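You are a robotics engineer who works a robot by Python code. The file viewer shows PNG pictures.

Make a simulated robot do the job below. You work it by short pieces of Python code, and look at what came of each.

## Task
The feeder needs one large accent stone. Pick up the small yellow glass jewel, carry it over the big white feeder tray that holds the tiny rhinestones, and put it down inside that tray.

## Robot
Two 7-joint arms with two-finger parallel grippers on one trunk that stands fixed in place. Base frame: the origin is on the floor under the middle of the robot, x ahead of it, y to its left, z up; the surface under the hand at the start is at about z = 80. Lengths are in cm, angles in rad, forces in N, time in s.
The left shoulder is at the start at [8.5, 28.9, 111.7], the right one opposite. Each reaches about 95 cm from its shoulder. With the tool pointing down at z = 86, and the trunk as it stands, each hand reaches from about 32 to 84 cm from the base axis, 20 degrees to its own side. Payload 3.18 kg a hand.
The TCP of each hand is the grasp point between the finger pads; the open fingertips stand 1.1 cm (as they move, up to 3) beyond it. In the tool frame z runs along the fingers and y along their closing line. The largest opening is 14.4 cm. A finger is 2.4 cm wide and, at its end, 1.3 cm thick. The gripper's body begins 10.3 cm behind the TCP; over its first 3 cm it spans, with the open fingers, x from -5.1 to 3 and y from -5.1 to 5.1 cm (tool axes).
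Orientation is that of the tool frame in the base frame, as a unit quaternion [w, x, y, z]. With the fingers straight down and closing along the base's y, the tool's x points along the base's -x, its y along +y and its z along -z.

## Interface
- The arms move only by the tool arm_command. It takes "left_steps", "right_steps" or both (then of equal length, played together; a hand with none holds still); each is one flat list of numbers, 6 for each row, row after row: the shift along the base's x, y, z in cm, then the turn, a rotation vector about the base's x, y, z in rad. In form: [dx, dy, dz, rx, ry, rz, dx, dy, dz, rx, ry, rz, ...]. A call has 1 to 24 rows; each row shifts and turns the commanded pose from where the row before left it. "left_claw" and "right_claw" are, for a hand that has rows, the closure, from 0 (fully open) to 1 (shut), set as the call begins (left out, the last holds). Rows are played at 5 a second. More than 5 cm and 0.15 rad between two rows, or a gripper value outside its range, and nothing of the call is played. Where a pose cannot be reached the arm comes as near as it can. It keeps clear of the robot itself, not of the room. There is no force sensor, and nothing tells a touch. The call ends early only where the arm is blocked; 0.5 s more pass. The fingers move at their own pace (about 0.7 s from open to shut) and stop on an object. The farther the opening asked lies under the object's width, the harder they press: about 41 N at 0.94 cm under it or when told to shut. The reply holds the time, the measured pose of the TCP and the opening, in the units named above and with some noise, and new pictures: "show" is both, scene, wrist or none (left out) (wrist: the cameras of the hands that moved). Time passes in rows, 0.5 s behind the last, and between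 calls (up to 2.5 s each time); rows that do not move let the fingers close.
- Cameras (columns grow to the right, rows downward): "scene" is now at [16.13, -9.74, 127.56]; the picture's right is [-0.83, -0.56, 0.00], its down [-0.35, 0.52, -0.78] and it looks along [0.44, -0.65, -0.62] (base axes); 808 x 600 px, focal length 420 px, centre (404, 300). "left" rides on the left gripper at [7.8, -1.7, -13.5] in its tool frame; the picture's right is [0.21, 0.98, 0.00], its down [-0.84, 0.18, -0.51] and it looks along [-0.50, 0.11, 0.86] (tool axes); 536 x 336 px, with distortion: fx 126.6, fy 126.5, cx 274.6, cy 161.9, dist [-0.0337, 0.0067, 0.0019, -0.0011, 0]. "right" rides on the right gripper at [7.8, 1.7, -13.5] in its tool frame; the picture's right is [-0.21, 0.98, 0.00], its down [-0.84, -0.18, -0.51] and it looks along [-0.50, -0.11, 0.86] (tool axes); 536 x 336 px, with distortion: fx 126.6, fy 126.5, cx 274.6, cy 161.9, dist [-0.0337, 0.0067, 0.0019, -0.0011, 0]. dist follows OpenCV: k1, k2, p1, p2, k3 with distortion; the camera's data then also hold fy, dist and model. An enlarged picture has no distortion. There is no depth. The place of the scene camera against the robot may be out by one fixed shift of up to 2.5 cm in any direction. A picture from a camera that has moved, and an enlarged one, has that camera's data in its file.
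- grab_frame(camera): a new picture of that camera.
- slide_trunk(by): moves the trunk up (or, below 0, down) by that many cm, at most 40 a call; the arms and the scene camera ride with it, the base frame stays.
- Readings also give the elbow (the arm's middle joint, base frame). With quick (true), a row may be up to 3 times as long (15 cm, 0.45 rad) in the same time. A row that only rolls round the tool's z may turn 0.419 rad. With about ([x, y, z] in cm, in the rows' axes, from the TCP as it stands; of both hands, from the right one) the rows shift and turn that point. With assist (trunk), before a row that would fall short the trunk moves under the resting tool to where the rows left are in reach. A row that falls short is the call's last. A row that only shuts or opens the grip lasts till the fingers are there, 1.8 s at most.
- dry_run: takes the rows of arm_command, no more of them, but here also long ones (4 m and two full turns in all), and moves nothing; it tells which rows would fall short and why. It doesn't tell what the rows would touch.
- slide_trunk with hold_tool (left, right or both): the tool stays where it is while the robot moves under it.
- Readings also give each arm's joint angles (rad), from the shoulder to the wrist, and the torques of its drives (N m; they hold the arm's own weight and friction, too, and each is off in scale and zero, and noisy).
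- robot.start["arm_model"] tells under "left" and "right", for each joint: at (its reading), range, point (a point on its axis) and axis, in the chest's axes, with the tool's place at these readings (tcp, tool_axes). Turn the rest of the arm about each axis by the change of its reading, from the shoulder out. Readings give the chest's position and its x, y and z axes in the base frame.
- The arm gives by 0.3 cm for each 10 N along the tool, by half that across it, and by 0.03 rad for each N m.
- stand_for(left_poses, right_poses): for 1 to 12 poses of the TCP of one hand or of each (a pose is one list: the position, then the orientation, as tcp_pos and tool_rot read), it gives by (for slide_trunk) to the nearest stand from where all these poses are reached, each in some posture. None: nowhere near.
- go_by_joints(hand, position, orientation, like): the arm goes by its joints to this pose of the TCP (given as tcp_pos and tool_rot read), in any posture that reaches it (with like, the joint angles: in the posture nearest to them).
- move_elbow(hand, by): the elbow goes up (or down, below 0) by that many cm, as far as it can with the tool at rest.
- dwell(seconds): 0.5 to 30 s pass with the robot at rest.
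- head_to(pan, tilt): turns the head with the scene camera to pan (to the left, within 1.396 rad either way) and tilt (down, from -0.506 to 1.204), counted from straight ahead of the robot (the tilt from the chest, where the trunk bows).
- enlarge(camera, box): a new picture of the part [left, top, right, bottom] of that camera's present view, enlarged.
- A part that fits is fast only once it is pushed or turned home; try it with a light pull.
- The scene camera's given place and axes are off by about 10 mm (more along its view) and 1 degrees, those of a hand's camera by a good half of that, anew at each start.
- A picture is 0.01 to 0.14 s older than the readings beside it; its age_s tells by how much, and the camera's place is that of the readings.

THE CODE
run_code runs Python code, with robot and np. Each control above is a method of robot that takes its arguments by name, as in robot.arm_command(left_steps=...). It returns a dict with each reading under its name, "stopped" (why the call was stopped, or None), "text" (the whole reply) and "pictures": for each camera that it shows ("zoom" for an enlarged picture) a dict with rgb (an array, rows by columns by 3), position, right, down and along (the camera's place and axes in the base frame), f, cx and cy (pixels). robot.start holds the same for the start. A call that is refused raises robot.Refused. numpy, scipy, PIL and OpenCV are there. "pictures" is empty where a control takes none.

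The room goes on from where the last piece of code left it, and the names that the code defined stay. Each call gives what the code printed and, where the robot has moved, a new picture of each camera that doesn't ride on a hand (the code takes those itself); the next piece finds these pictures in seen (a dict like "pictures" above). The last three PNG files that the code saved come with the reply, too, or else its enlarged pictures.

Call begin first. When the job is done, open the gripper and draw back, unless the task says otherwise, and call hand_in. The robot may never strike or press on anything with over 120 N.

Request:
begin()

```text
The code runs in /workdir/runs/start0.
time: 0.0
left_tcp_pos: [41.37, -6.24, 119.01]
left_tool_rot: [0.0, -0.002, 1.0, -0.002]
left_grip_width: 14.4
left_joint angles: [2.45, 0.005, -1.48, 1.375, -1.66, 2.208, -2.443]
left_joint torques: [18.6, 6.27, 7.56, -5.05, 0.06, -0.17, 0.03]
left_elbow: [36.16, 26.36, 135.58]
right_tcp_pos: [45.86, -50.94, 124.36]
right_tool_rot: [-0.001, 0.001, 1.0, 0.001]
right_grip_width: 14.36
right_joint angles: [0.103, 2.443, 0.248, 1.405, -1.517, 2.246, 2.421]
right_joint torques: [11.44, 11.29, 5.65, -8.77, 0.32, -0.08, -0.01]
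right_elbow: [13.44, -51.56, 139.78]
trunk travel left (down, up): [-20.0, 16.9]
chest position: [6.51, 0.03, 112.09]
chest axes: [[0.9856, 0.0002, -0.1691], [-0.0002, 1.0, 0.0], [0.1691, 0.0, 0.9856]]
head pan, tilt: [-0.977, 0.67]
at 0 s; pictures: scene
```

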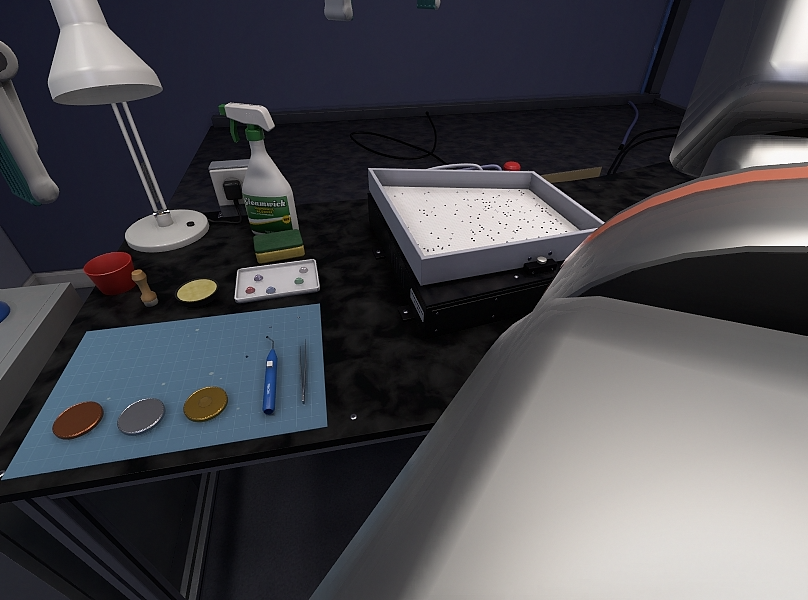

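```python
from PIL import Image
def save(p,name,scale=1):
    im=Image.fromarray(p['rgb'])
    if scale!=1: im=im.resize((int(im.width*scale),int(im.height*scale)),Image.LANCZOS)
    im.save(name)
print({k:v for k,v in robot.start.items() if k not in('pictures','text')})
s=robot.start['pictures']['scene']
print({k:v for k,v in s.items() if k!='rgb'})
r=robot.enlarge(camera='scene',box=[160,220,340,330]); save(r['pictures']['zoom'],'z1.png')
z1=r['pictures']['zoom'];print({k:v for k,v in z1.items() if k!='rgb'}, z1['rgb'].shape)
r=robot.grab_frame(camera='left'); save(r['pictures']['left'],'l.png',2);print({k:v for k,v in r['pictures']['left'].items() if k!='rgb'})
r=robot.grab_frame(camera='right'); save(r['pictures']['right'],'r.png',2)
```

```text
{'stopped': None, 'time': 0.0, 'left_tcp_pos': [41.37, -6.24, 119.01], 'left_tool_rot': [0.0, -0.002, 1.0, -0.002], 'left_grip_width': 14.4, 'left_joint angles': [2.45, 0.005, -1.48, 1.375, -1.66, 2.208, -2.443], 'left_joint torques': [18.6, 6.27, 7.56, -5.05, 0.06, -0.17, 0.03], 'left_elbow': [36.16, 26.36, 135.58], 'right_tcp_pos': [45.86, -50.94, 124.36], 'right_tool_rot': [-0.001, 0.001, 1.0, 0.001], 'right_grip_width': 14.36, 'right_joint angles': [0.103, 2.443, 0.248, 1.405, -1.517, 2.246, 2.421], 'right_joint torques': [11.44, 11.29, 5.65, -8.77, 0.32, -0.08, -0.01], 'right_elbow': [13.44, -51.56, 139.78], 'trunk travel left (down, up)': [-20.0, 16.9], 'chest position': [6.51, 0.03, 112.09], 'chest axes': [[0.9856, 0.0002, -0.1691], [-0.0002, 1.0, 0.0], [0.1691, 0.0, 0.9856]], 'head pan, tilt': [-0.977, 0.67], 'arm_model': {'left': {'at': [2.44992, 0.00524, -1.47917, 1.37567, -1.66051, 2.20767, -2.44381], 'range': [[-1.15192, 2.96706], [-0.40143, 2.56563], [-2.56563, 2.56563], [0.03491, 2.51327], [-2.86234, 2.86234],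 [-2.86234, 2.86234], [-3.00197, 3.00197]], 'point': [[2.0, 21.56, 0.0], [2.0, 28.86, 0.0], [8.97, 28.91, 8.41], [25.01, 25.93, 28.23], [27.63, 16.06, 32.82], [28.95, -6.23, 37.63], [29.88, -6.25, 32.21]], 'axis': [[0.0, -1.0, 0.0], [-0.7701, 0.0, 0.6379], [-0.6379, -0.0053, -0.7701], [0.7672, -0.0915, -0.6349], [-0.0579, 0.9759, -0.2106], [0.4624, 0.6662, 0.5851], [-0.1685, 0.0021, 0.9857]], 'slides': [False, False, False, False, False, False, False], 'tcp': [33.18, -6.29, 12.89], 'tool_axes': [[-0.9857, -0.0031, -0.1685], [-0.0027, 1.0, -0.0025], [0.1685, -0.0021, -0.9857]]}, 'right': {'at': [0.10332, 2.44364, 0.24836, 1.40412, -1.51582, 2.24554, 2.42025], 'range': [[-1.15192, 2.96706], [-0.40143, 2.56563], [-2.56563, 2.56563], [0.03491, 2.51327], [-2.86234, 2.86234], [-2.86234, 2.86234], [-3.00197, 3.00197]], 'point': [[2.0, -21.56, 0.0], [2.0, -28.86, 0.0], [1.14, -35.88, 8.32], [2.09, -51.66, 28.54], [11.26, -52.89, 34.84], [32.32, -51.08, 43.53], [33.25, -51.07, 38.11]], 'axis': [[0.0, -1.0, 0.0], [-0.9947, 0.0, -0.1032], [-0.079, -0.6427, 0.762], [-0.3088, 0.7426, 0.5943], [0.9216, 0.0792, 0.38], [0.6496, 0.6499, -0.3946], [0.1694, 0.0019, -0.9855]], 'slides': [False, False, False, False, False, False, False], 'tcp': [36.57, -51.04, 18.79], 'tool_axes': [[-0.9855, 0.0022, -0.1694], [0.0019, 1.0, 0.0023], [0.1694, 0.0019, -0.9855]]}}}
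{'position': array([ 16.13,  -9.74, 127.56]), 'right': array([-0.8292, -0.559 ,  0.    ]), 'down': array([-0.3473,  0.5151, -0.7836]), 'along': array([ 0.4381, -0.6497, -0.6212]), 'f': 420.0, 'cx': 404.0, 'cy': 300.0, 'age_s': 0.019}
{'position': array([ 16.13,  -9.74, 127.56]), 'right': array([-0.8292, -0.559 ,  0.    ]), 'down': array([-0.3473,  0.5151, -0.7836]), 'along': array([ 0.4381, -0.6497, -0.6212]), 'f': 1885.2, 'cx': 1095.3, 'cy': 412.2, 'age_s': 0.019} (600, 808, 3)
{'position': array([ 33.71,  -7.93, 132.7 ]), 'right': array([-0.2121,  0.9773, -0.0021]), 'down': array([0.8427, 0.1839, 0.5059]), 'along': array([ 0.4948,  0.1055, -0.8626]), 'f': 126.6, 'cx': 274.6, 'cy': 161.9, 'fy': 126.5, 'dist': array([-0.0337,  0.0067,  0.0019, -0.0011,  0.    ]), 'model': 'radial', 'age_s': 0.03}
at 0 s; pictures: z1.png, l.png, r.png
```

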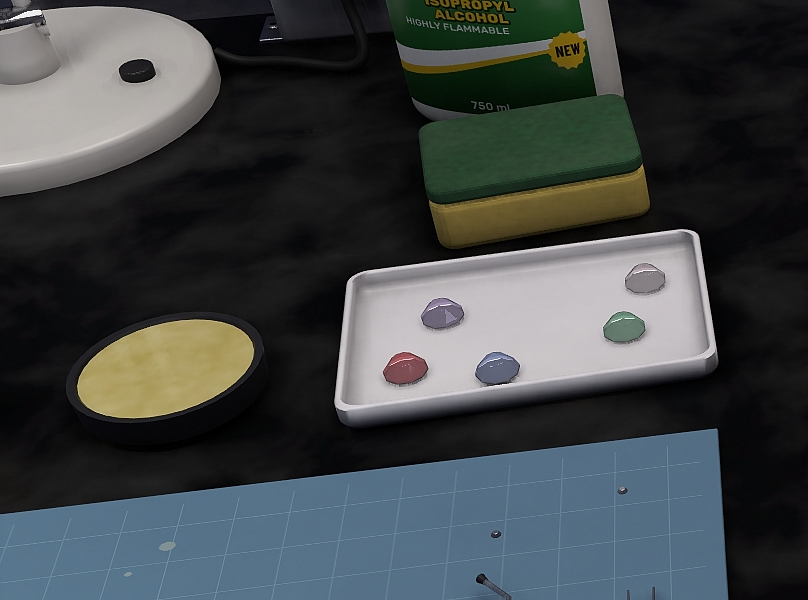

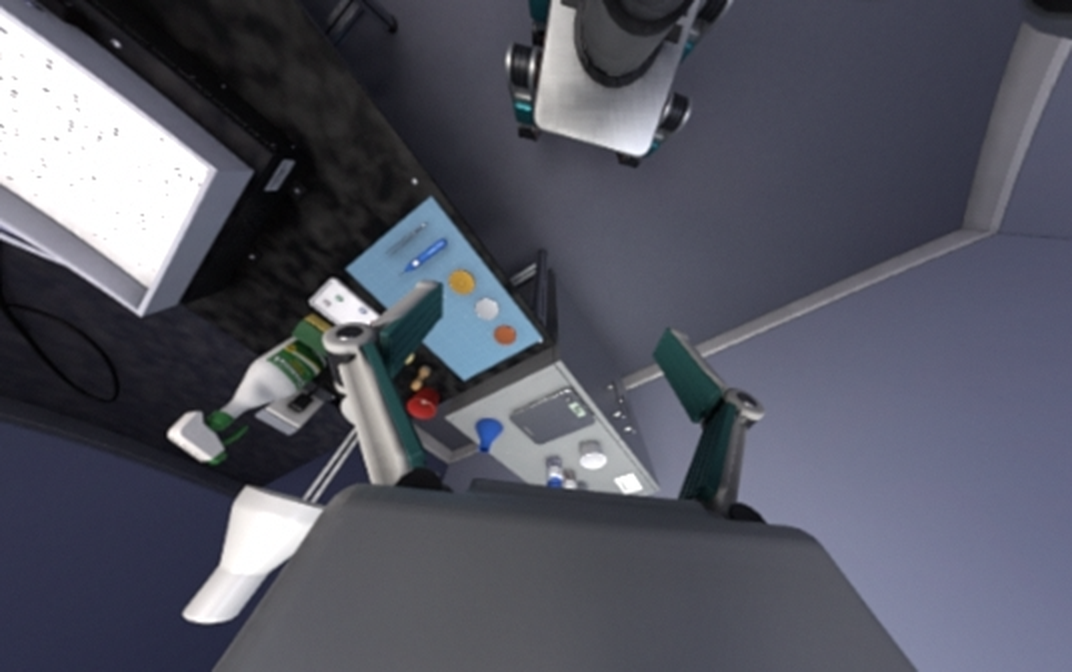

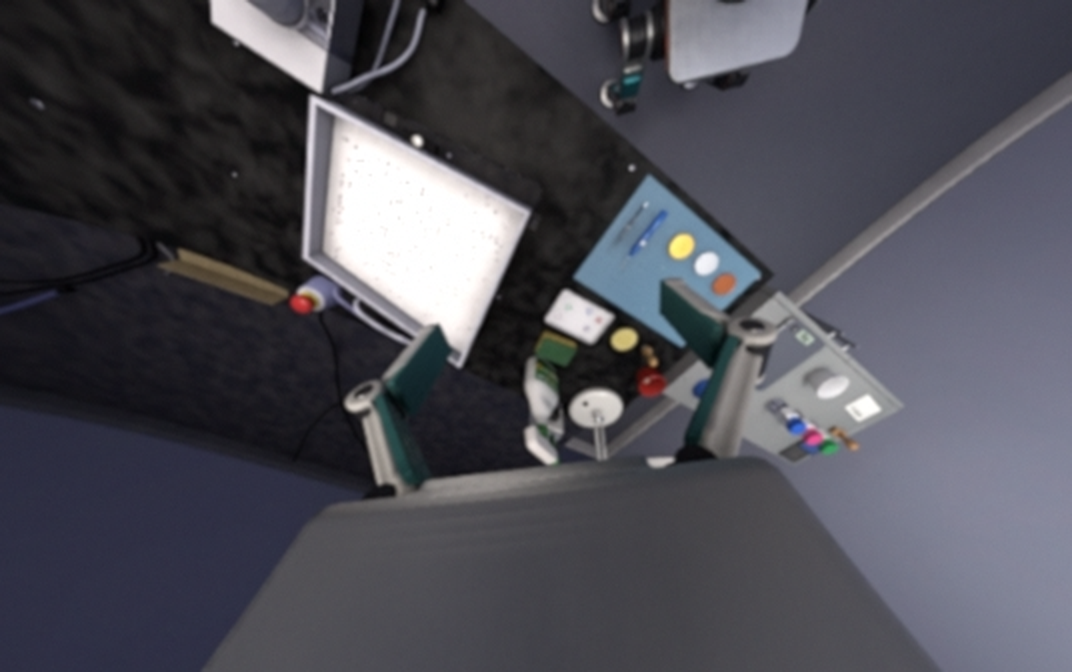

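```python
r=robot.enlarge(camera='scene',box=[225,250,330,310]); save(r['pictures']['zoom'],'z1.png')
r=robot.enlarge(camera='scene',box=[0,290,340,490]); save(r['pictures']['zoom'],'z2.png')
r=robot.enlarge(camera='scene',box=[60,190,260,330]); save(r['pictures']['zoom'],'z3.png')
```

```text
at 0 s; pictures: z1.png, z2.png, z3.png
```

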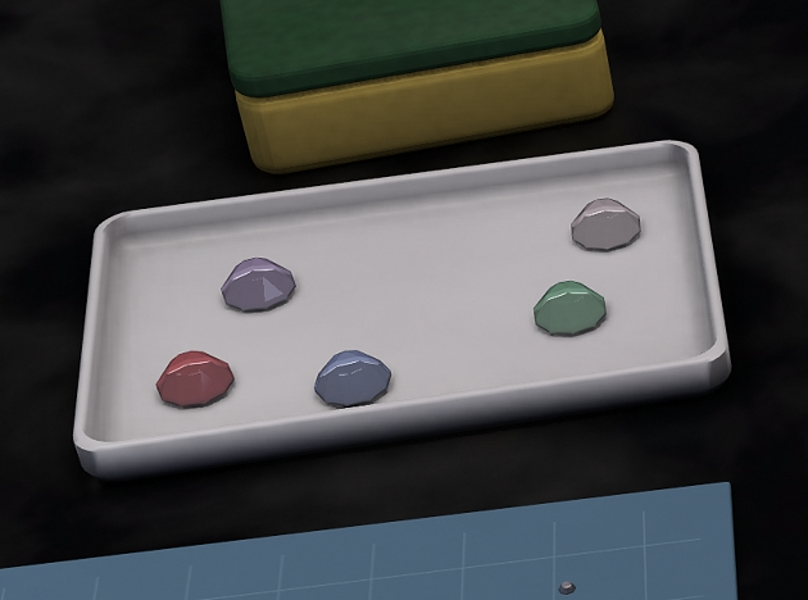

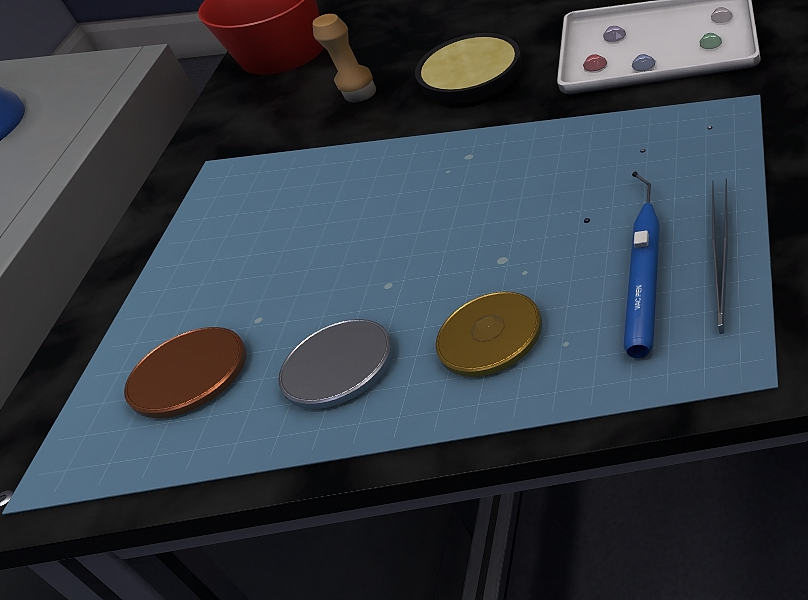

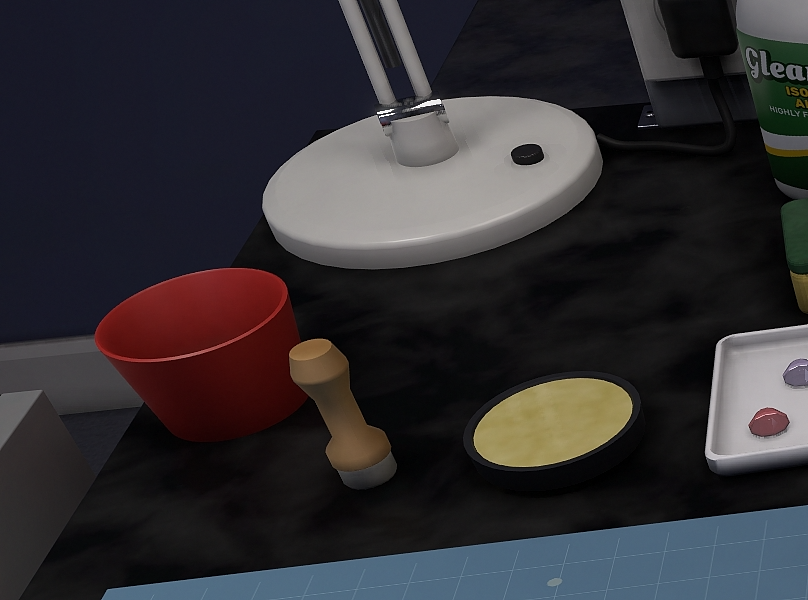

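```python
r=robot.enlarge(camera='scene',box=[172,379,240,429]); save(r['pictures']['zoom'],'z1.png'); zj=r['pictures']['zoom']
print({k:v for k,v in zj.items() if k!='rgb'})
r=robot.enlarge(camera='scene',box=[350,140,630,345]); save(r['pictures']['zoom'],'z2.png'); zt=r['pictures']['zoom']
print({k:v for k,v in zt.items() if k!='rgb'})
r=robot.enlarge(camera='scene',box=[45,365,240,455]); save(r['pictures']['zoom'],'z3.png')
```

```text
{'position': array([ 16.13,  -9.74, 127.56]), 'right': array([-0.8292, -0.559 ,  0.    ]), 'down': array([-0.3473,  0.5151, -0.7836]), 'along': array([ 0.4381, -0.6497, -0.6212]), 'f': 4990.2, 'cx': 2756.7, 'cy': -935.8, 'age_s': 0.019}
{'position': array([ 16.13,  -9.74, 127.56]), 'right': array([-0.8292, -0.559 ,  0.    ]), 'down': array([-0.3473,  0.5151, -0.7836]), 'along': array([ 0.4381, -0.6497, -0.6212]), 'f': 1211.9, 'cx': 155.8, 'cy': 465.9, 'age_s': 0.019}
at 0 s; pictures: z1.png, z2.png, z3.png
```

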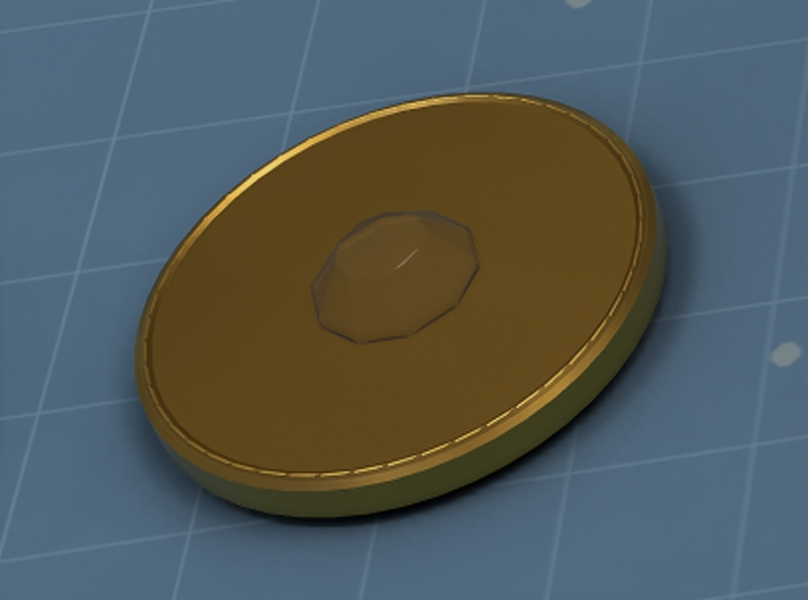

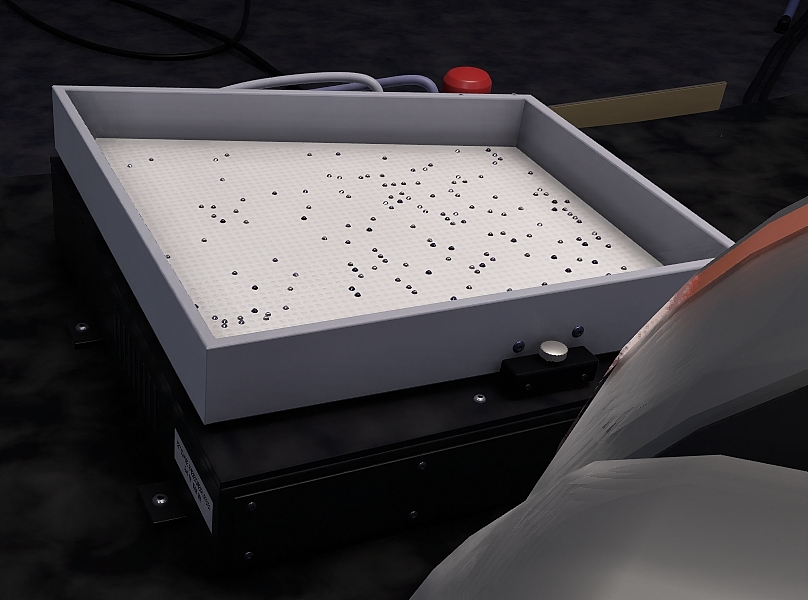

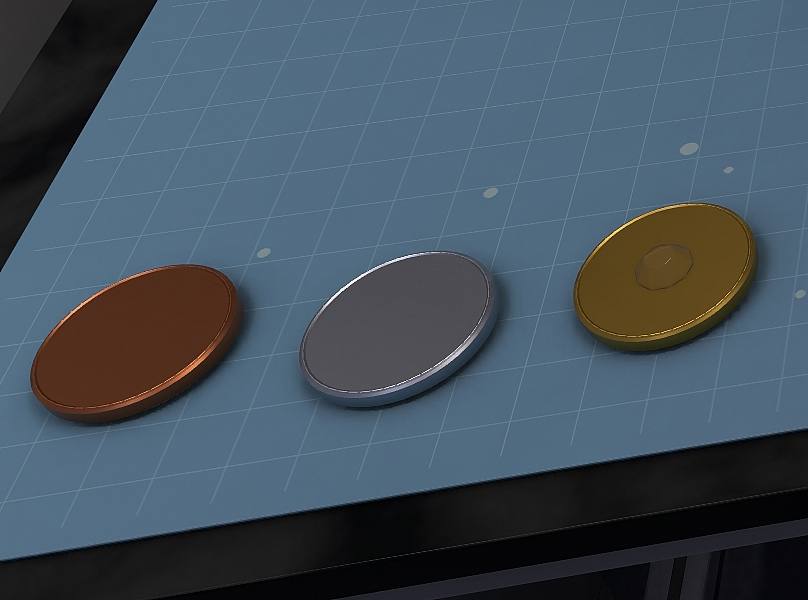

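```python
import cv2
from scipy.spatial.transform import Rotation as Rot
def info(p): return {k:v for k,v in p.items() if k!='rgb'}
def ray(p,u,v):
    if 'dist' in p:
        K=np.array([[p['f'],0,p['cx']],[0,p['fy'],p['cy']],[0,0,1]])
        x,y=cv2.undistortPointsIter(np.array([[[u,v]]],float),K,np.array(p['dist']),None,None,(3,100,1e-9))[0,0]
    else: x,y=(u-p['cx'])/p['f'],(v-p['cy'])/p['f']
    d=np.array(p['along'])+x*np.array(p['right'])+y*np.array(p['down'])
    return np.array(p['position'],float),d/np.linalg.norm(d)
def onz(p,u,v,z):
    o,d=ray(p,u,v); return o+d*(z-o[2])/d[2]
def tri(rays):
    A=np.zeros((3,3));b=np.zeros(3)
    for o,d in rays:
        M=np.eye(3)-np.outer(d,d);A+=M;b+=M@o
    X=np.linalg.solve(A,b)
    return X,[round(float(np.linalg.norm(np.cross(X-o,d))),2) for o,d in rays]
def proj(p,X):
    d=np.array(X,float)-p['position'];c=np.array([d@p['right'],d@p['down'],d@p['along']])
    if 'dist' in p:
        K=np.array([[p['f'],0,p['cx']],[0,p['fy'],p['cy']],[0,0,1]])
        return cv2.projectPoints(c.reshape(1,3),np.zeros(3),np.zeros(3),K,np.array(p['dist']))[0].ravel()
    return np.array([p['cx']+p['f']*c[0]/c[2],p['cy']+p['f']*c[1]/c[2]])
np.set_printoptions(precision=3,suppress=True)
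print(onz(zj,395,280,81))
r=robot.enlarge(camera='right',box=[310,100,380,155]); zr=r['pictures']['zoom']; save(zr,'z1.png'); print(info(zr))
r=robot.enlarge(camera='left',box=[205,125,270,180]); zl=r['pictures']['zoom']; save(zl,'z2.png'); print(info(zl))
r=robot.enlarge(camera='right',box=[135,35,285,195]); zrt=r['pictures']['zoom']; save(zrt,'z3.png'); print(info(zrt))
r=robot.head_to(pan=-0.2,tilt=0.7)
```

```text
[ 58.895 -24.626  81.   ]
{'position': array([ 37.97, -49.37, 137.89]), 'right': array([0.21 , 0.978, 0.001]), 'down': array([ 0.842, -0.181,  0.508]), 'along': array([ 0.497, -0.105, -0.862]), 'f': 735.2, 'cx': -151.4, 'cy': 372.3, 'age_s': 0.024}
{'position': array([ 33.71,  -7.93, 132.7 ]), 'right': array([-0.212,  0.977, -0.002]), 'down': array([0.843, 0.184, 0.506]), 'along': array([ 0.495,  0.105, -0.863]), 'f': 754.9, 'cx': 491.6, 'cy': 223.4, 'age_s': 0.03}
{'position': array([ 37.97, -49.37, 137.89]), 'right': array([0.21 , 0.978, 0.001]), 'down': array([ 0.842, -0.181,  0.508]), 'along': array([ 0.497, -0.105, -0.862]), 'f': 251.3, 'cx': 401.6, 'cy': 264.6, 'age_s': 0.024}
at 2 s; pictures: scene, z1.png, z2.png, z3.png
```

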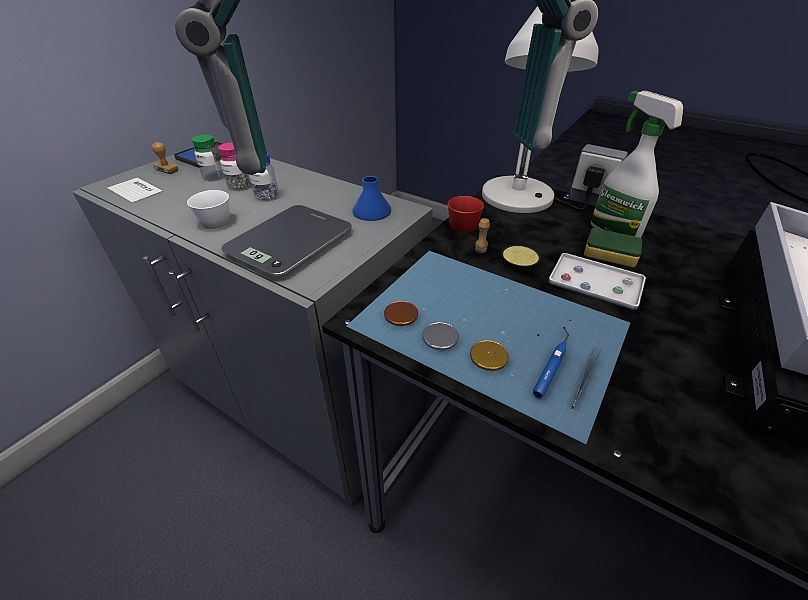

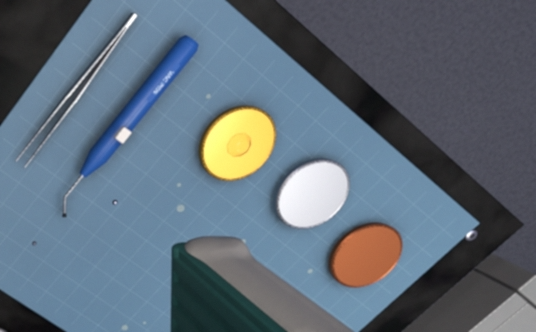

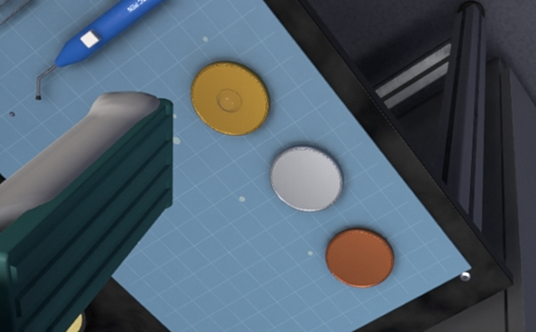

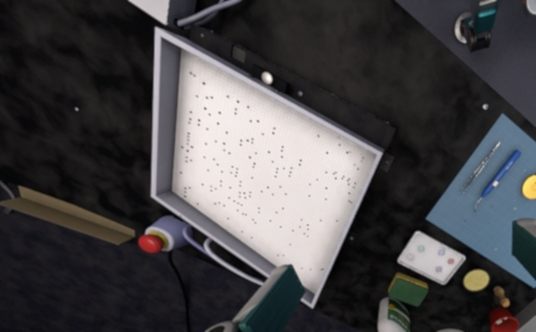

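```python
s2=seen['scene'];print(info(s2))
print('jewel',tri([ray(zj,395,278),ray(zr,238.5,145),ray(zl,229.5,100.5)]))
print('jewel hands',tri([ray(zr,238.5,145),ray(zl,229.5,100.5)]))
print('screw',tri([ray(s,3,474),ray(zr,471,235),ray(zl,465,276)]))
print('mat corner',tri([ray(s,2,479),ray(zr,479,226),ray(zl,471,268)]))
for n,a,b in [('near-left',(207,348),(384,151)),('far-left',(53,86),(314,307)),('far-right',(531,95),(151,195))]:
    print(n,tri([ray(zt,*a),ray(zrt,*b)]))
print('floor far-right',tri([ray(zt,517,147),ray(zrt,171,191)]))
r=robot.enlarge(camera='scene',box=[456,329,524,379]); zj2=r['pictures']['zoom']; save(zj2,'z1.png'); print(info(zj2))
r=robot.enlarge(camera='scene',box=[90,110,400,300]); save(r['pictures']['zoom'],'z2.png')
r=robot.enlarge(camera='scene',box=[430,170,680,330]); save(r['pictures']['zoom'],'z3.png')
```

```text
{'position': array([ 20.89,  -2.3 , 127.21]), 'right': array([-0.199, -0.98 ,  0.   ]), 'down': array([-0.632,  0.128, -0.765]), 'along': array([ 0.749, -0.152, -0.645]), 'f': 420.0, 'cx': 404.0, 'cy': 300.0, 'age_s': 0.045}
jewel (array([ 57.221, -23.297,  82.002]), [1.05, 0.3, 1.18])
jewel hands (array([ 57.778, -22.662,  79.964]), [0.02, 0.02])
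screw (array([68.982, -3.942, 81.016]), [1.1, 0.33, 1.27])
mat corner (array([68.116, -3.638, 81.192]), [1.12, 0.29, 1.3])
near-left (array([ 42.057, -52.916,  95.077]), [0.12, 0.12])
far-left (array([ 69.198, -75.566,  95.19 ]), [0.11, 0.11])
far-right (array([ 40.412, -93.034,  95.241]), [0.16, 0.16])
floor far-right (array([ 40.718, -93.018,  91.309]), [0.12, 0.12])
{'position': array([ 20.89,  -2.3 , 127.21]), 'right': array([-0.199, -0.98 ,  0.   ]), 'down': array([-0.632,  0.128, -0.765]), 'along': array([ 0.749, -0.152, -0.645]), 'f': 4990.2, 'cx': -617.9, 'cy': -341.6, 'age_s': 0.045}
at 2 s; pictures: z1.png, z2.png, z3.png
```

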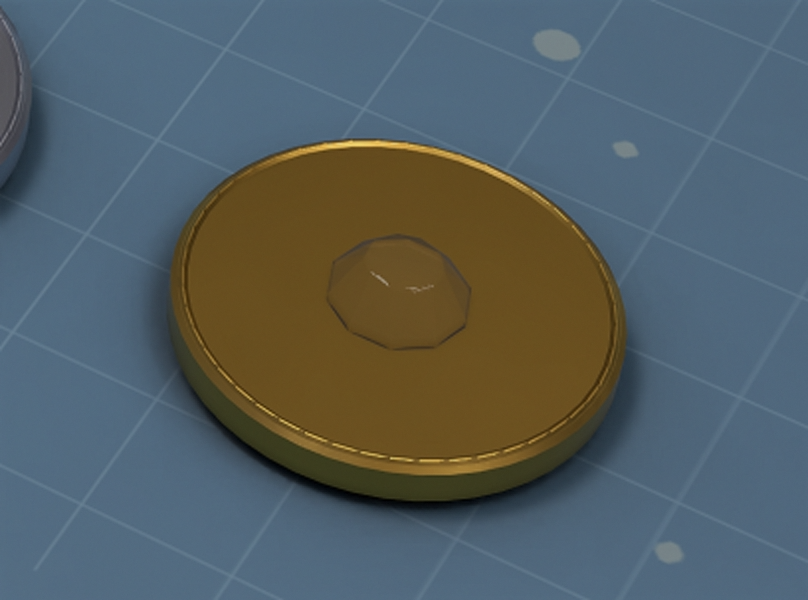

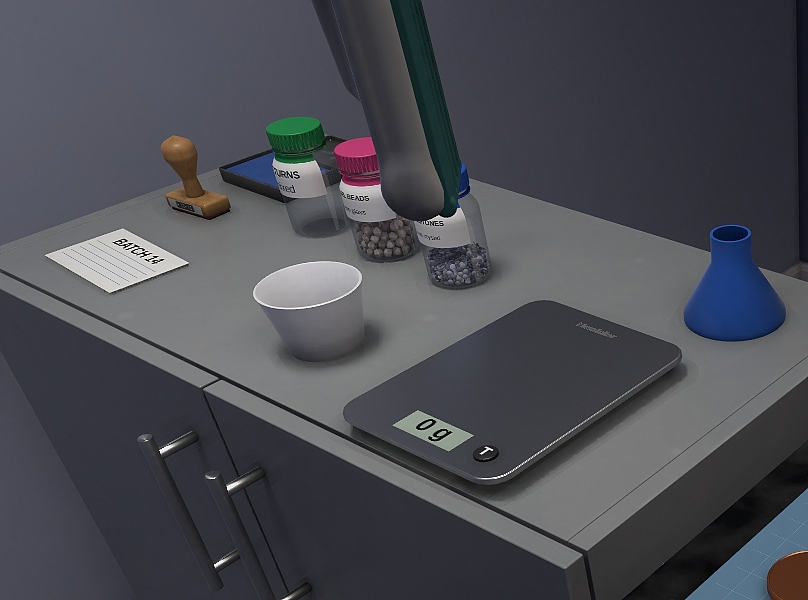

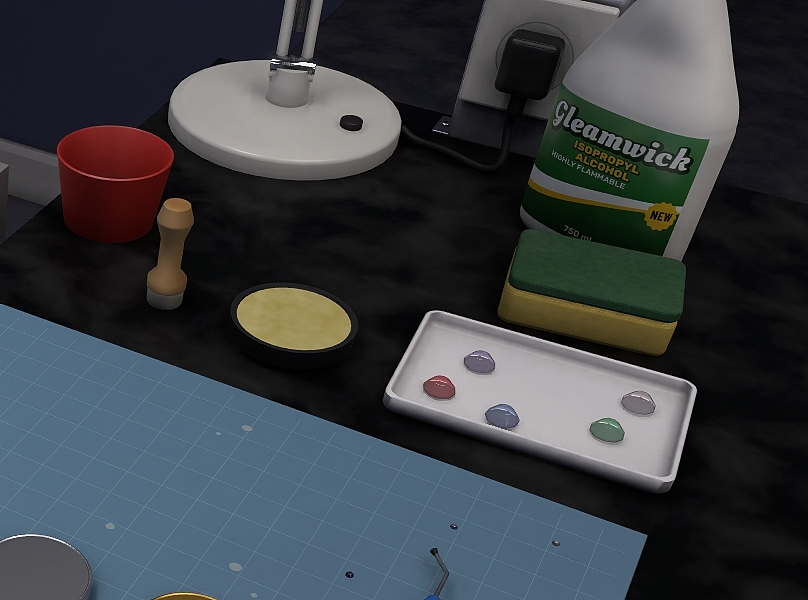

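```python
def q2R(q): return Rot.from_quat([q[1],q[2],q[3],q[0]])
def R2q(R):
    q=R.as_quat(); return [float(q[3]),float(q[0]),float(q[1]),float(q[2])]
DOWN=q2R([0,0,1,0])
def yawR(deg): return Rot.from_euler('z',deg,degrees=True)*DOWN
cmd={'left':[np.array(robot.start['left_tcp_pos']),q2R(robot.start['left_tool_rot'])],'right':[np.array(robot.start['right_tcp_pos']),q2R(robot.start['right_tool_rot'])]}
last=r
def rows(p0,R0,p1,R1,step=3.0,astep=0.1):
    dp=np.array(p1,float)-p0; dr=(R1*R0.inv()).as_rotvec()
    n=max(1,int(np.ceil(max(np.linalg.norm(dp)/step,np.linalg.norm(dr)/astep))))
    return [list(map(float,np.r_[dp/n,dr/n]))]*n
def state(r,h):
    R=q2R(r[h+'_tool_rot'])
    print(h,'t',r['time'],'pos',r[h+'_tcp_pos'],'rot',r[h+'_tool_rot'],'w',r[h+'_grip_width'],'stopped',r['stopped'],'\n   err',np.array(r[h+'_tcp_pos'])-cmd[h][0],(R*cmd[h][1].inv()).as_rotvec(),'tq',r[h+'_joint torques'],'elbow',r[h+'_elbow'])
def move(h,p=None,R=None,claw=None,step=3.0,astep=0.1,settle=1,quiet=False):
    global last
    p0,R0=cmd[h]
    p=p0 if p is None else np.array(p,float); R=R0 if R is None else R
    rs=rows(p0,R0,p,R,step,astep)+[[0.]*6]*settle
    for i in range(0,len(rs),24):
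        kw={h+'_steps':sum(rs[i:i+24],[])}
        if claw is not None: kw[h+'_claw']=claw
        last=robot.arm_command(**kw)
        if last['stopped']:
            print(last['text']); cmd[h]=[np.array(last[h+'_tcp_pos']),q2R(last[h+'_tool_rot'])]; return last
    cmd[h]=[p,R]
    if not quiet: state(last,h)
    return last
def dry(h,ways):
    p0,R0=cmd[h]; st=[]
    for p,R in ways:
        st+=list(map(float,np.r_[np.array(p)-p0,(R*R0.inv()).as_rotvec()])); p0,R0=np.array(p,float),R
    print(robot.dry_run(**{h+'_steps':st})['text'])
move('left',[42,16,119])
dry('right',[([57.8,-22.7,110],yawR(-29)),([57.8,-22.7,83],yawR(-29)),([57.8,-22.7,106],yawR(-29)),([48,-73,106],yawR(-45)),([48,-73,94],yawR(-45))])
```

```text
left t 3.7 pos [42.3, 16.01, 119.19] rot [-0.001, -0.002, 1.0, -0.003] w 14.4 stopped None 
   err [0.3  0.01 0.19] [-0.002  0.002 -0.   ] tq [17.66, -2.38, 7.33, -6.05, 0.02, -0.1, -0.04] elbow [31.43, 46.58, 133.71]
right hand would fall short: row 1, 2, 3, 4 (row 1: joint 6, 7 at its end (1 is at the shoulder); short by 13.5 cm and 0.192 rad; another posture of the arm reaches the last pose; with assist the robot looks for a place from which the rows are in reach)
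at 4 s; pictures: scene
```

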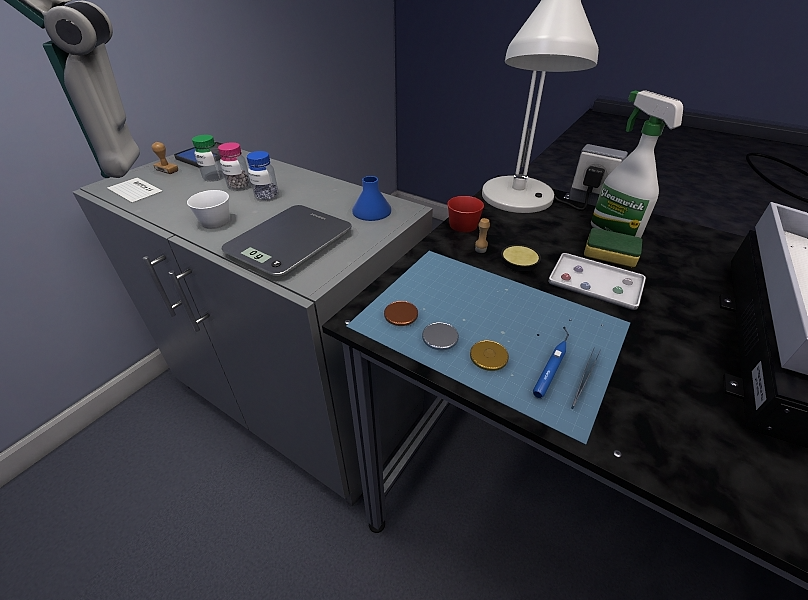

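```python
for yw in (-60,-29,0,20,40,60):
    print(yw); dry('right',[([57.8,-22.7,105],yawR(yw)),([57.8,-22.7,83],yawR(yw)),([57.8,-22.7,106],yawR(yw)),([48,-73,106],yawR(yw)),([48,-73,94],yawR(yw))])
AM=robot.start['arm_model']
def fk(h,q,r=None):
    r=r or last; m=AM[h]
    C=np.array(r['chest axes']).T; c=np.array(r['chest position'])
    Rm=np.eye(3);t=np.zeros(3);pts=[]
    for i in range(7):
        p=np.array(m['point'][i]);a=np.array(m['axis'][i]);a=a/np.linalg.norm(a)
        pts.append(C@(Rm@p+t)+c)
        Ri=Rot.from_rotvec(a*(q[i]-m['at'][i])).as_matrix()
        t=Rm@(p-Ri@p)+t;Rm=Rm@Ri
    return C@(Rm@np.array(m['tcp'])+t)+c, Rot.from_matrix(C@Rm@np.array(m['tool_axes']).T), np.array(pts)
print(fk('right',last['right_joint angles'])[0],last['right_tcp_pos'],last['chest position'],last['chest axes'])
print(fk('right',last['right_joint angles'])[2])
from scipy.optimize import least_squares
def ik(h,p,R,q0,w=0.05):
    rg=np.array(AM[h]['range'])
    def f(q):
        P,RR,_=fk(h,q); return np.r_[P-p,20*(RR*R.inv()).as_rotvec(),w*(q-q0)]
    o=least_squares(f,np.clip(q0,rg[:,0]+.02,rg[:,1]-.02),bounds=(rg[:,0]+.01,rg[:,1]-.01))
    return o.x,np.linalg.norm(o.fun[:6])
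rng=np.random.default_rng(0);rg=np.array(AM['right']['range'])
for k in range(25):
    q,e=ik('right',np.array([57.8,-22.7,83]),yawR(-29),rng.uniform(rg[:,0],rg[:,1]))
    if e<0.1: print(q,'margin',round(np.min(np.minimum(q-rg[:,0],rg[:,1]-q)),2),'elbow',fk('right',q)[2][3])
```

```text
-60
right hand would fall short: row 1, 2, 3, 4, 5 (row 1: joint 6, 7 at its end (1 is at the shoulder); short by 21.7 cm and 0.628 rad; another posture of the arm reaches the last pose; with assist the robot looks for a place from which the rows are in reach)
-29
right hand would fall short: row 1, 2, 3, 4 (row 1: joint 6, 7 at its end (1 is at the shoulder); short by 15.4 cm and 0.227 rad; another posture of the arm reaches the last pose; with assist the robot looks for a place from which the rows are in reach)
0
right hand would fall short: row 1, 2, 3, 4 (row 1: joint 1, 7 at its end (1 is at the shoulder); short by 6.9 cm and 0.0 rad; another posture of the arm reaches the last pose; with assist the robot looks for a place from which the rows are in reach)
20
right hand would fall short: row 2, 3 (row 2: joint 1, 7 at its end (1 is at the shoulder); short by 18.8 cm and 0.0 rad; another posture of the arm reaches the last pose; with assist the robot looks for a place from which the rows are in reach)
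40
right hand would fall short: row 2 (row 2: joint 1, 7 at its end (1 is at the shoulder); short by 0.9 cm and 0.0 rad; another posture of the arm reaches the last pose; with assist the robot looks for a place from which the rows are in reach)
60
every row is in reach
[ 45.766 -50.999 124.441] [45.87, -50.97, 124.33] [6.52, -0.0, 112.09] [[0.9856, 0.0001, -0.1693], [0.0, 1.0, 0.0003], [0.1693, -0.0003, 0.9856]]
[[  8.491 -21.56  111.745]
 [  8.491 -28.86  111.743]
 [  9.055 -35.888 120.082]
 [ 13.419 -51.683 139.837]
 [ 23.517 -52.913 144.508]
 [ 45.736 -51.097 149.544]
 [ 45.741 -51.075 144.045]]
[-1.022  2.556  0.942  1.746 -1.679  1.33  -2.01 ] margin 0.01 elbow [ 38.642 -46.883 121.766]
[ 1.694  0.706 -1.607  1.745 -2.193  1.828 -2.169] margin 0.67 elbow [ 38.191 -50.073 110.235]
[ 2.1    0.597 -2.171  1.746 -1.707  1.356 -2.013] margin 0.39 elbow [ 38.639 -47.195 121.192]
[ 2.335  0.386 -2.556  1.745 -1.263  1.001 -2.047] margin 0.01 elbow [ 38.425 -40.97  128.824]
[ 1.622  0.705 -1.51   1.745  2.094 -1.911  2.16 ] margin 0.77 elbow [ 38.053 -50.056 108.394]
[ 1.696  0.705 -1.61   1.745  2.1   -1.826  2.123] margin 0.76 elbow [ 38.195 -50.073 110.298]
[ 1.1    0.5   -0.763  1.745  2.315 -2.843  2.663] margin 0.02 elbow [ 36.273 -44.412  93.834]
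[-1.142  2.497  1.116  1.745  2.16  -1.482  1.962] margin 0.01 elbow [ 38.588 -48.5   118.285]
at 4 s; pictures: scene
```

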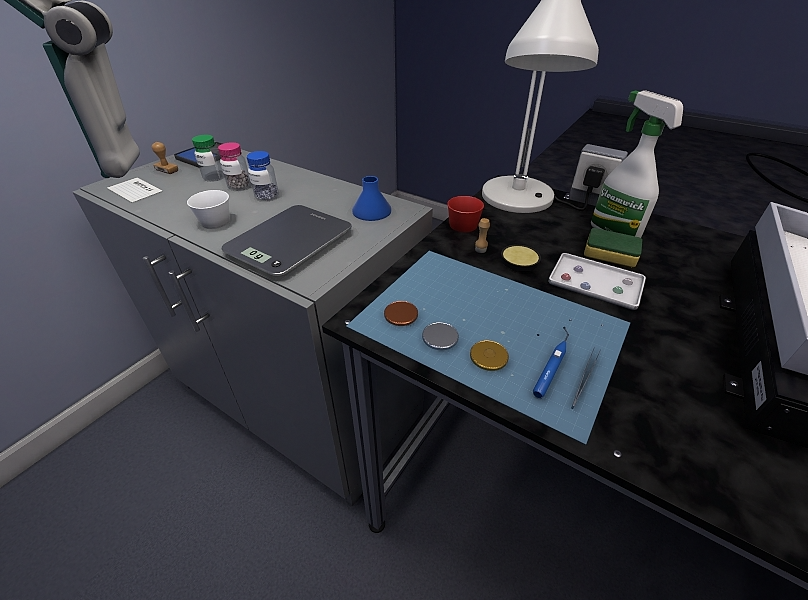

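```python
r=robot.head_to(pan=-1.0,tilt=0.05); sa=r['pictures']['scene']; save(sa,'a.png')
r=robot.enlarge(camera='right',box=[0,0,300,190]); save(r['pictures']['zoom'],'b.png',1.6)
r=robot.enlarge(camera='left',box=[0,0,300,190]); save(r['pictures']['zoom'],'c.png',1.6)
r=robot.head_to(pan=-1.39,tilt=0.4); last=r
```

```text
at 6 s; pictures: scene, a.png, b.png, c.png
```

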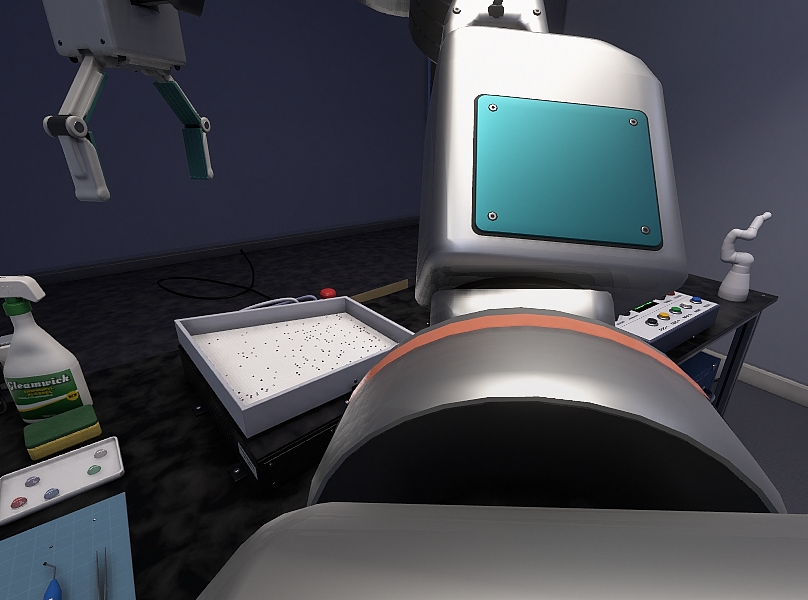

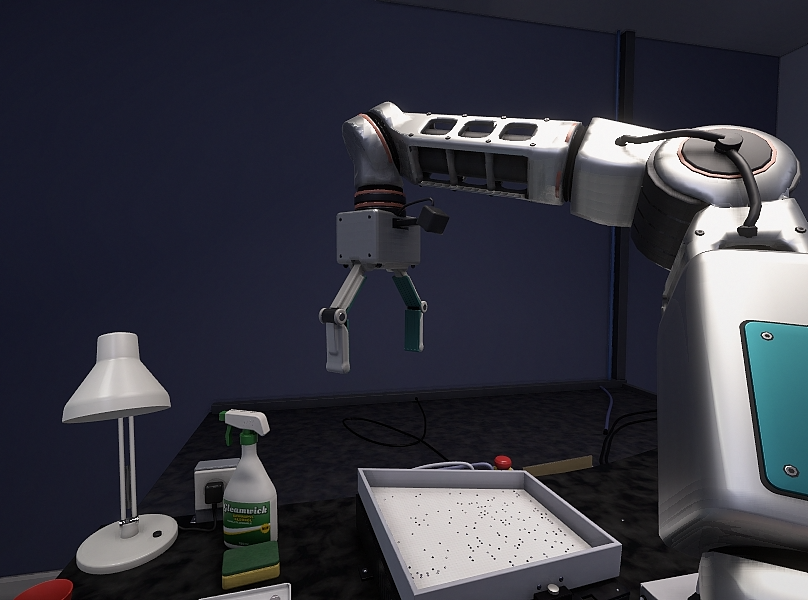

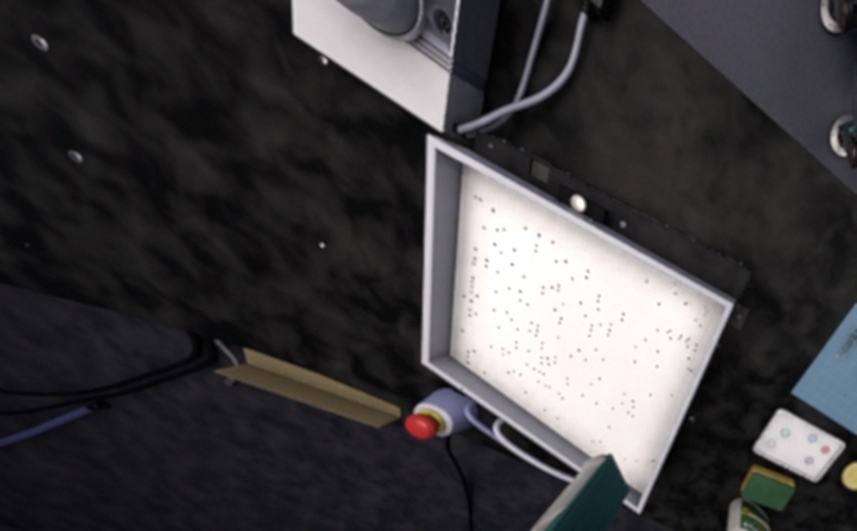

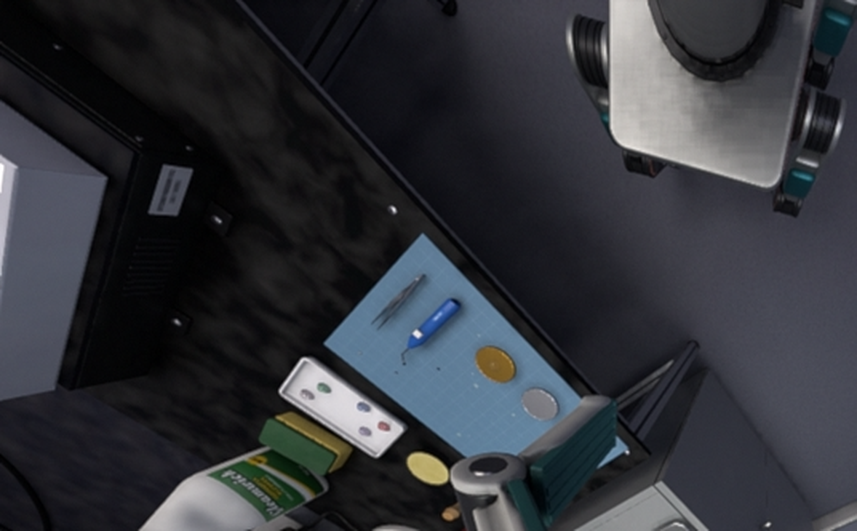

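```python
tp=np.array([52,-32,118.])
for q0 in ([1.9,0.65,-1.9,1.75,-1.95,1.6,-2.07],[1.9,0.65,-1.9,1.75,2.1,-1.6,2.0]):
    for yw in (-29,151):
        qq=np.array(q0); 
        if yw==151: qq[6]-=np.sign(qq[6])*np.pi
        print('family',q0[4],yw)
        for p,dy in (([57.8,-22.7,83],0),([57.8,-22.7,104],0),(tp,0),([48,-73,106],-16),([48,-73,94],-16)):
            qq,e=ik('right',np.array(p),yawR(yw+dy),qq)
            print('  ',p,qq,round(e,2),round(np.min(np.minimum(qq-rg[:,0],rg[:,1]-qq)),2),fk('right',qq)[2][3])
```

```text
family -1.95 -29
   [57.8, -22.7, 83] [ 1.905  0.676 -1.894  1.745 -1.951  1.591 -2.07 ] 0.0 0.67 [ 38.482 -49.287 115.733]
   [57.8, -22.7, 104] [ 2.266  0.639 -1.839  1.628 -1.795  1.963 -2.337] 0.0 0.66 [ 35.728 -48.095 126.614]
   [ 52. -32. 118.] [ 2.634  0.774 -1.97   1.581 -1.799  2.306 -2.721] 0.0 0.28 [ 27.002 -52.204 132.847]
   [48, -73, 106] [ 2.939  1.312 -2.556  1.367 -2.2    2.125 -2.992] 5.13 0.01 [ 14.903 -63.569 121.042]
   [48, -73, 94] [ 2.748  1.41  -2.556  1.388 -2.117  1.922 -2.992] 2.34 0.01 [ 14.714 -64.475 116.746]
family -1.95 151
   [57.8, -22.7, 83] [ 1.905  0.677 -1.894  1.746 -1.951  1.59   1.072] 0.0 0.67 [ 38.473 -49.3   115.733]
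   [57.8, -22.7, 104] [ 2.267  0.639 -1.839  1.629 -1.795  1.963  0.805] 0.0 0.7 [ 35.719 -48.108 126.612]
   [ 52. -32. 118.] [ 2.634  0.774 -1.97   1.581 -1.799  2.307  0.42 ] 0.0 0.33 [ 26.992 -52.215 132.844]
   [48, -73, 106] [ 2.811  1.247 -2.475  1.139 -2.2    2.287 -0.274] 0.0 0.09 [ 17.069 -62.716 122.352]
   [48, -73, 94] [ 2.649  1.397 -2.451  1.29  -2.102  1.993 -0.041] 0.0 0.11 [ 15.464 -64.33  116.79 ]
family 2.1 -29
   [57.8, -22.7, 83] [ 1.905  0.676 -1.894  1.745  2.134 -1.591  2.015] 0.0 0.67 [ 38.482 -49.289 115.729]
   [57.8, -22.7, 104] [ 2.289  0.633 -1.871  1.628  2.635 -1.936  2.067] 0.0 0.23 [ 35.509 -47.954 127.185]
   [ 52. -32. 118.] [ 2.71   0.813 -2.042  1.7    2.852 -2.097  2.004] 2.59 0.01 [ 24.94  -53.354 133.247]
   [48, -73, 106] [ 2.609  1.301 -2.149  1.138  2.591 -2.443  1.512] 0.0 0.27 [ 17.683 -63.208 119.988]
   [48, -73, 94] [ 2.447  1.426 -2.191  1.289  2.334 -2.062  1.317] 0.0 0.37 [ 15.561 -64.479 115.416]
family 2.1 151
   [57.8, -22.7, 83] [ 1.905  0.677 -1.894  1.745  2.134 -1.591 -1.126] 0.0 0.67 [ 38.473 -49.302 115.729]
   [57.8, -22.7, 104] [ 2.289  0.634 -1.871  1.628  2.635 -1.936 -1.075] 0.0 0.23 [ 35.5   -47.967 127.184]
   [ 52. -32. 118.] [ 2.711  0.814 -2.042  1.7    2.852 -2.097 -1.137] 2.59 0.01 [ 24.926 -53.362 133.249]
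   [48, -73, 106] [ 2.61   1.301 -2.15   1.138  2.591 -2.443 -1.63 ] 0.0 0.27 [ 17.673 -63.211 119.986]
   [48, -73, 94] [ 2.448  1.427 -2.192  1.29   2.334 -2.062 -1.824] 0.0 0.37 [ 15.551 -64.481 115.413]
at 6 s; pictures: none, as the robot has not moved
```

```python
robot.head_to(pan=-0.5,tilt=0.5)
last=robot.go_by_joints(hand='right',position=[52,-32,118],orientation=R2q(yawR(151)),like=[2.5,0.75,-1.8,1.58,-1.85,2.3,0.45])
print(last['text'])
cmd['right']=[np.array([52,-32,118.]),yawR(151)]
state(last,'right')
dry('right',[([57.8,-22.7,105],yawR(151)),([57.8,-22.7,83],yawR(151)),([57.8,-22.7,106],yawR(151)),([48,-70,106],yawR(151)),([48,-70,94],yawR(151))])
```

```text
time: 14.6
left_tcp_pos: [42.3, 16.02, 119.2]
left_tool_rot: [0.0, -0.002, 1.0, -0.002]
left_grip_width: 14.4
left_joint angles: [2.499, 0.585, -1.546, 1.796, -1.688, 2.313, -2.669]
left_joint torques: [17.75, -2.75, 8.22, -5.67, 0.09, -0.16, -0.09]
left_elbow: [31.88, 46.24, 133.6]
right_tcp_pos: [52.06, -32.0, 117.94]
right_tool_rot: [-0.001, 0.968, -0.25, -0.001]
right_grip_width: 14.36
right_joint angles: [2.581, 0.791, -1.878, 1.578, -1.888, 2.388, 0.391]
right_joint torques: [18.65, -6.53, 7.66, -5.69, 0.27, -0.14, -0.01]
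right_elbow: [28.07, -52.56, 131.52]
trunk travel left (down, up): [-20.0, 16.9]
chest position: [6.68, 0.02, 111.87]
chest axes: [[0.9849, 0.0, -0.1732], [0.0, 1.0, -0.0002], [0.1732, 0.0002, 0.9849]]
head pan, tilt: [-0.497, 0.501]
right t 14.6 pos [52.06, -32.0, 117.94] rot [-0.001, 0.968, -0.25, -0.001] w 14.36 stopped None 
   err [ 0.06  0.   -0.06] [0.002 0.001 0.001] tq [18.65, -6.53, 7.66, -5.69, 0.27, -0.14, -0.01] elbow [28.07, -52.56, 131.52]
every row is in reach
at 15 s; pictures: scene
```

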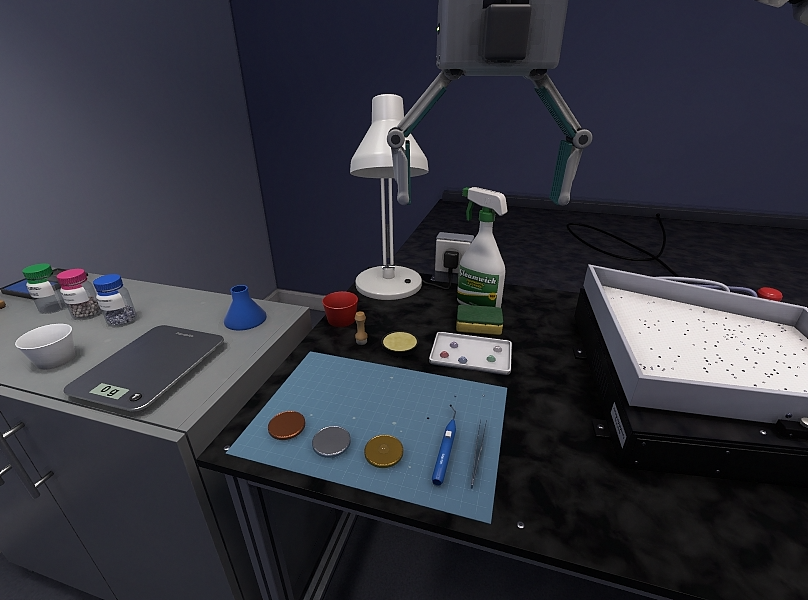

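```python
r=robot.enlarge(camera='scene',box=[370,50,610,230]); zo=r['pictures']['zoom']; save(zo,'a.png'); print(info(zo))
move('right',claw=0.88,settle=5)
r=robot.enlarge(camera='scene',box=[370,50,610,230+20]); zc=r['pictures']['zoom']; save(zc,'b.png'); print(info(zc))
r=robot.enlarge(camera='right',box=[180,80,360,220]); zh=r['pictures']['zoom']; save(zh,'c.png',1.6); print(info(zh))
print(proj(zo,last['right_tcp_pos']),proj(zc,last['right_tcp_pos']),proj(zh,last['right_tcp_pos'])*1.6)
```

```text
{'position': array([ 20.78,  -6.  , 129.47]), 'right': array([-0.477, -0.879,  0.   ]), 'down': array([-0.421,  0.229, -0.878]), 'along': array([ 0.771, -0.419, -0.479]), 'f': 1399.9, 'cx': 117.3, 'cy': 833.3, 'age_s': 0.046}
right t 16.8 pos [52.06, -32.01, 117.94] rot [-0.001, 0.968, -0.25, -0.001] w 1.68 stopped None 
   err [ 0.06 -0.01 -0.06] [0.002 0.001 0.001] tq [18.58, -6.29, 7.06, -5.57, 0.28, -0.09, 0.02] elbow [28.07, -52.56, 131.52]
{'position': array([ 20.78,  -6.02, 129.47]), 'right': array([-0.477, -0.879,  0.   ]), 'down': array([-0.421,  0.229, -0.877]), 'along': array([ 0.771, -0.419, -0.479]), 'f': 1259.9, 'cx': 146.0, 'cy': 750.0, 'age_s': 0.022}
{'position': array([ 58.05, -37.22, 131.43]), 'right': array([-0.655, -0.755,  0.   ]), 'down': array([-0.65 ,  0.564,  0.51 ]), 'along': array([-0.385,  0.334, -0.86 ]), 'f': 292.2, 'cx': 278.3, 'cy': 195.2, 'age_s': 0.027}
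[391.071 522.189] [391.87 469.85] [444.824 310.955]
at 17 s; pictures: scene, a.png, b.png, c.png
```

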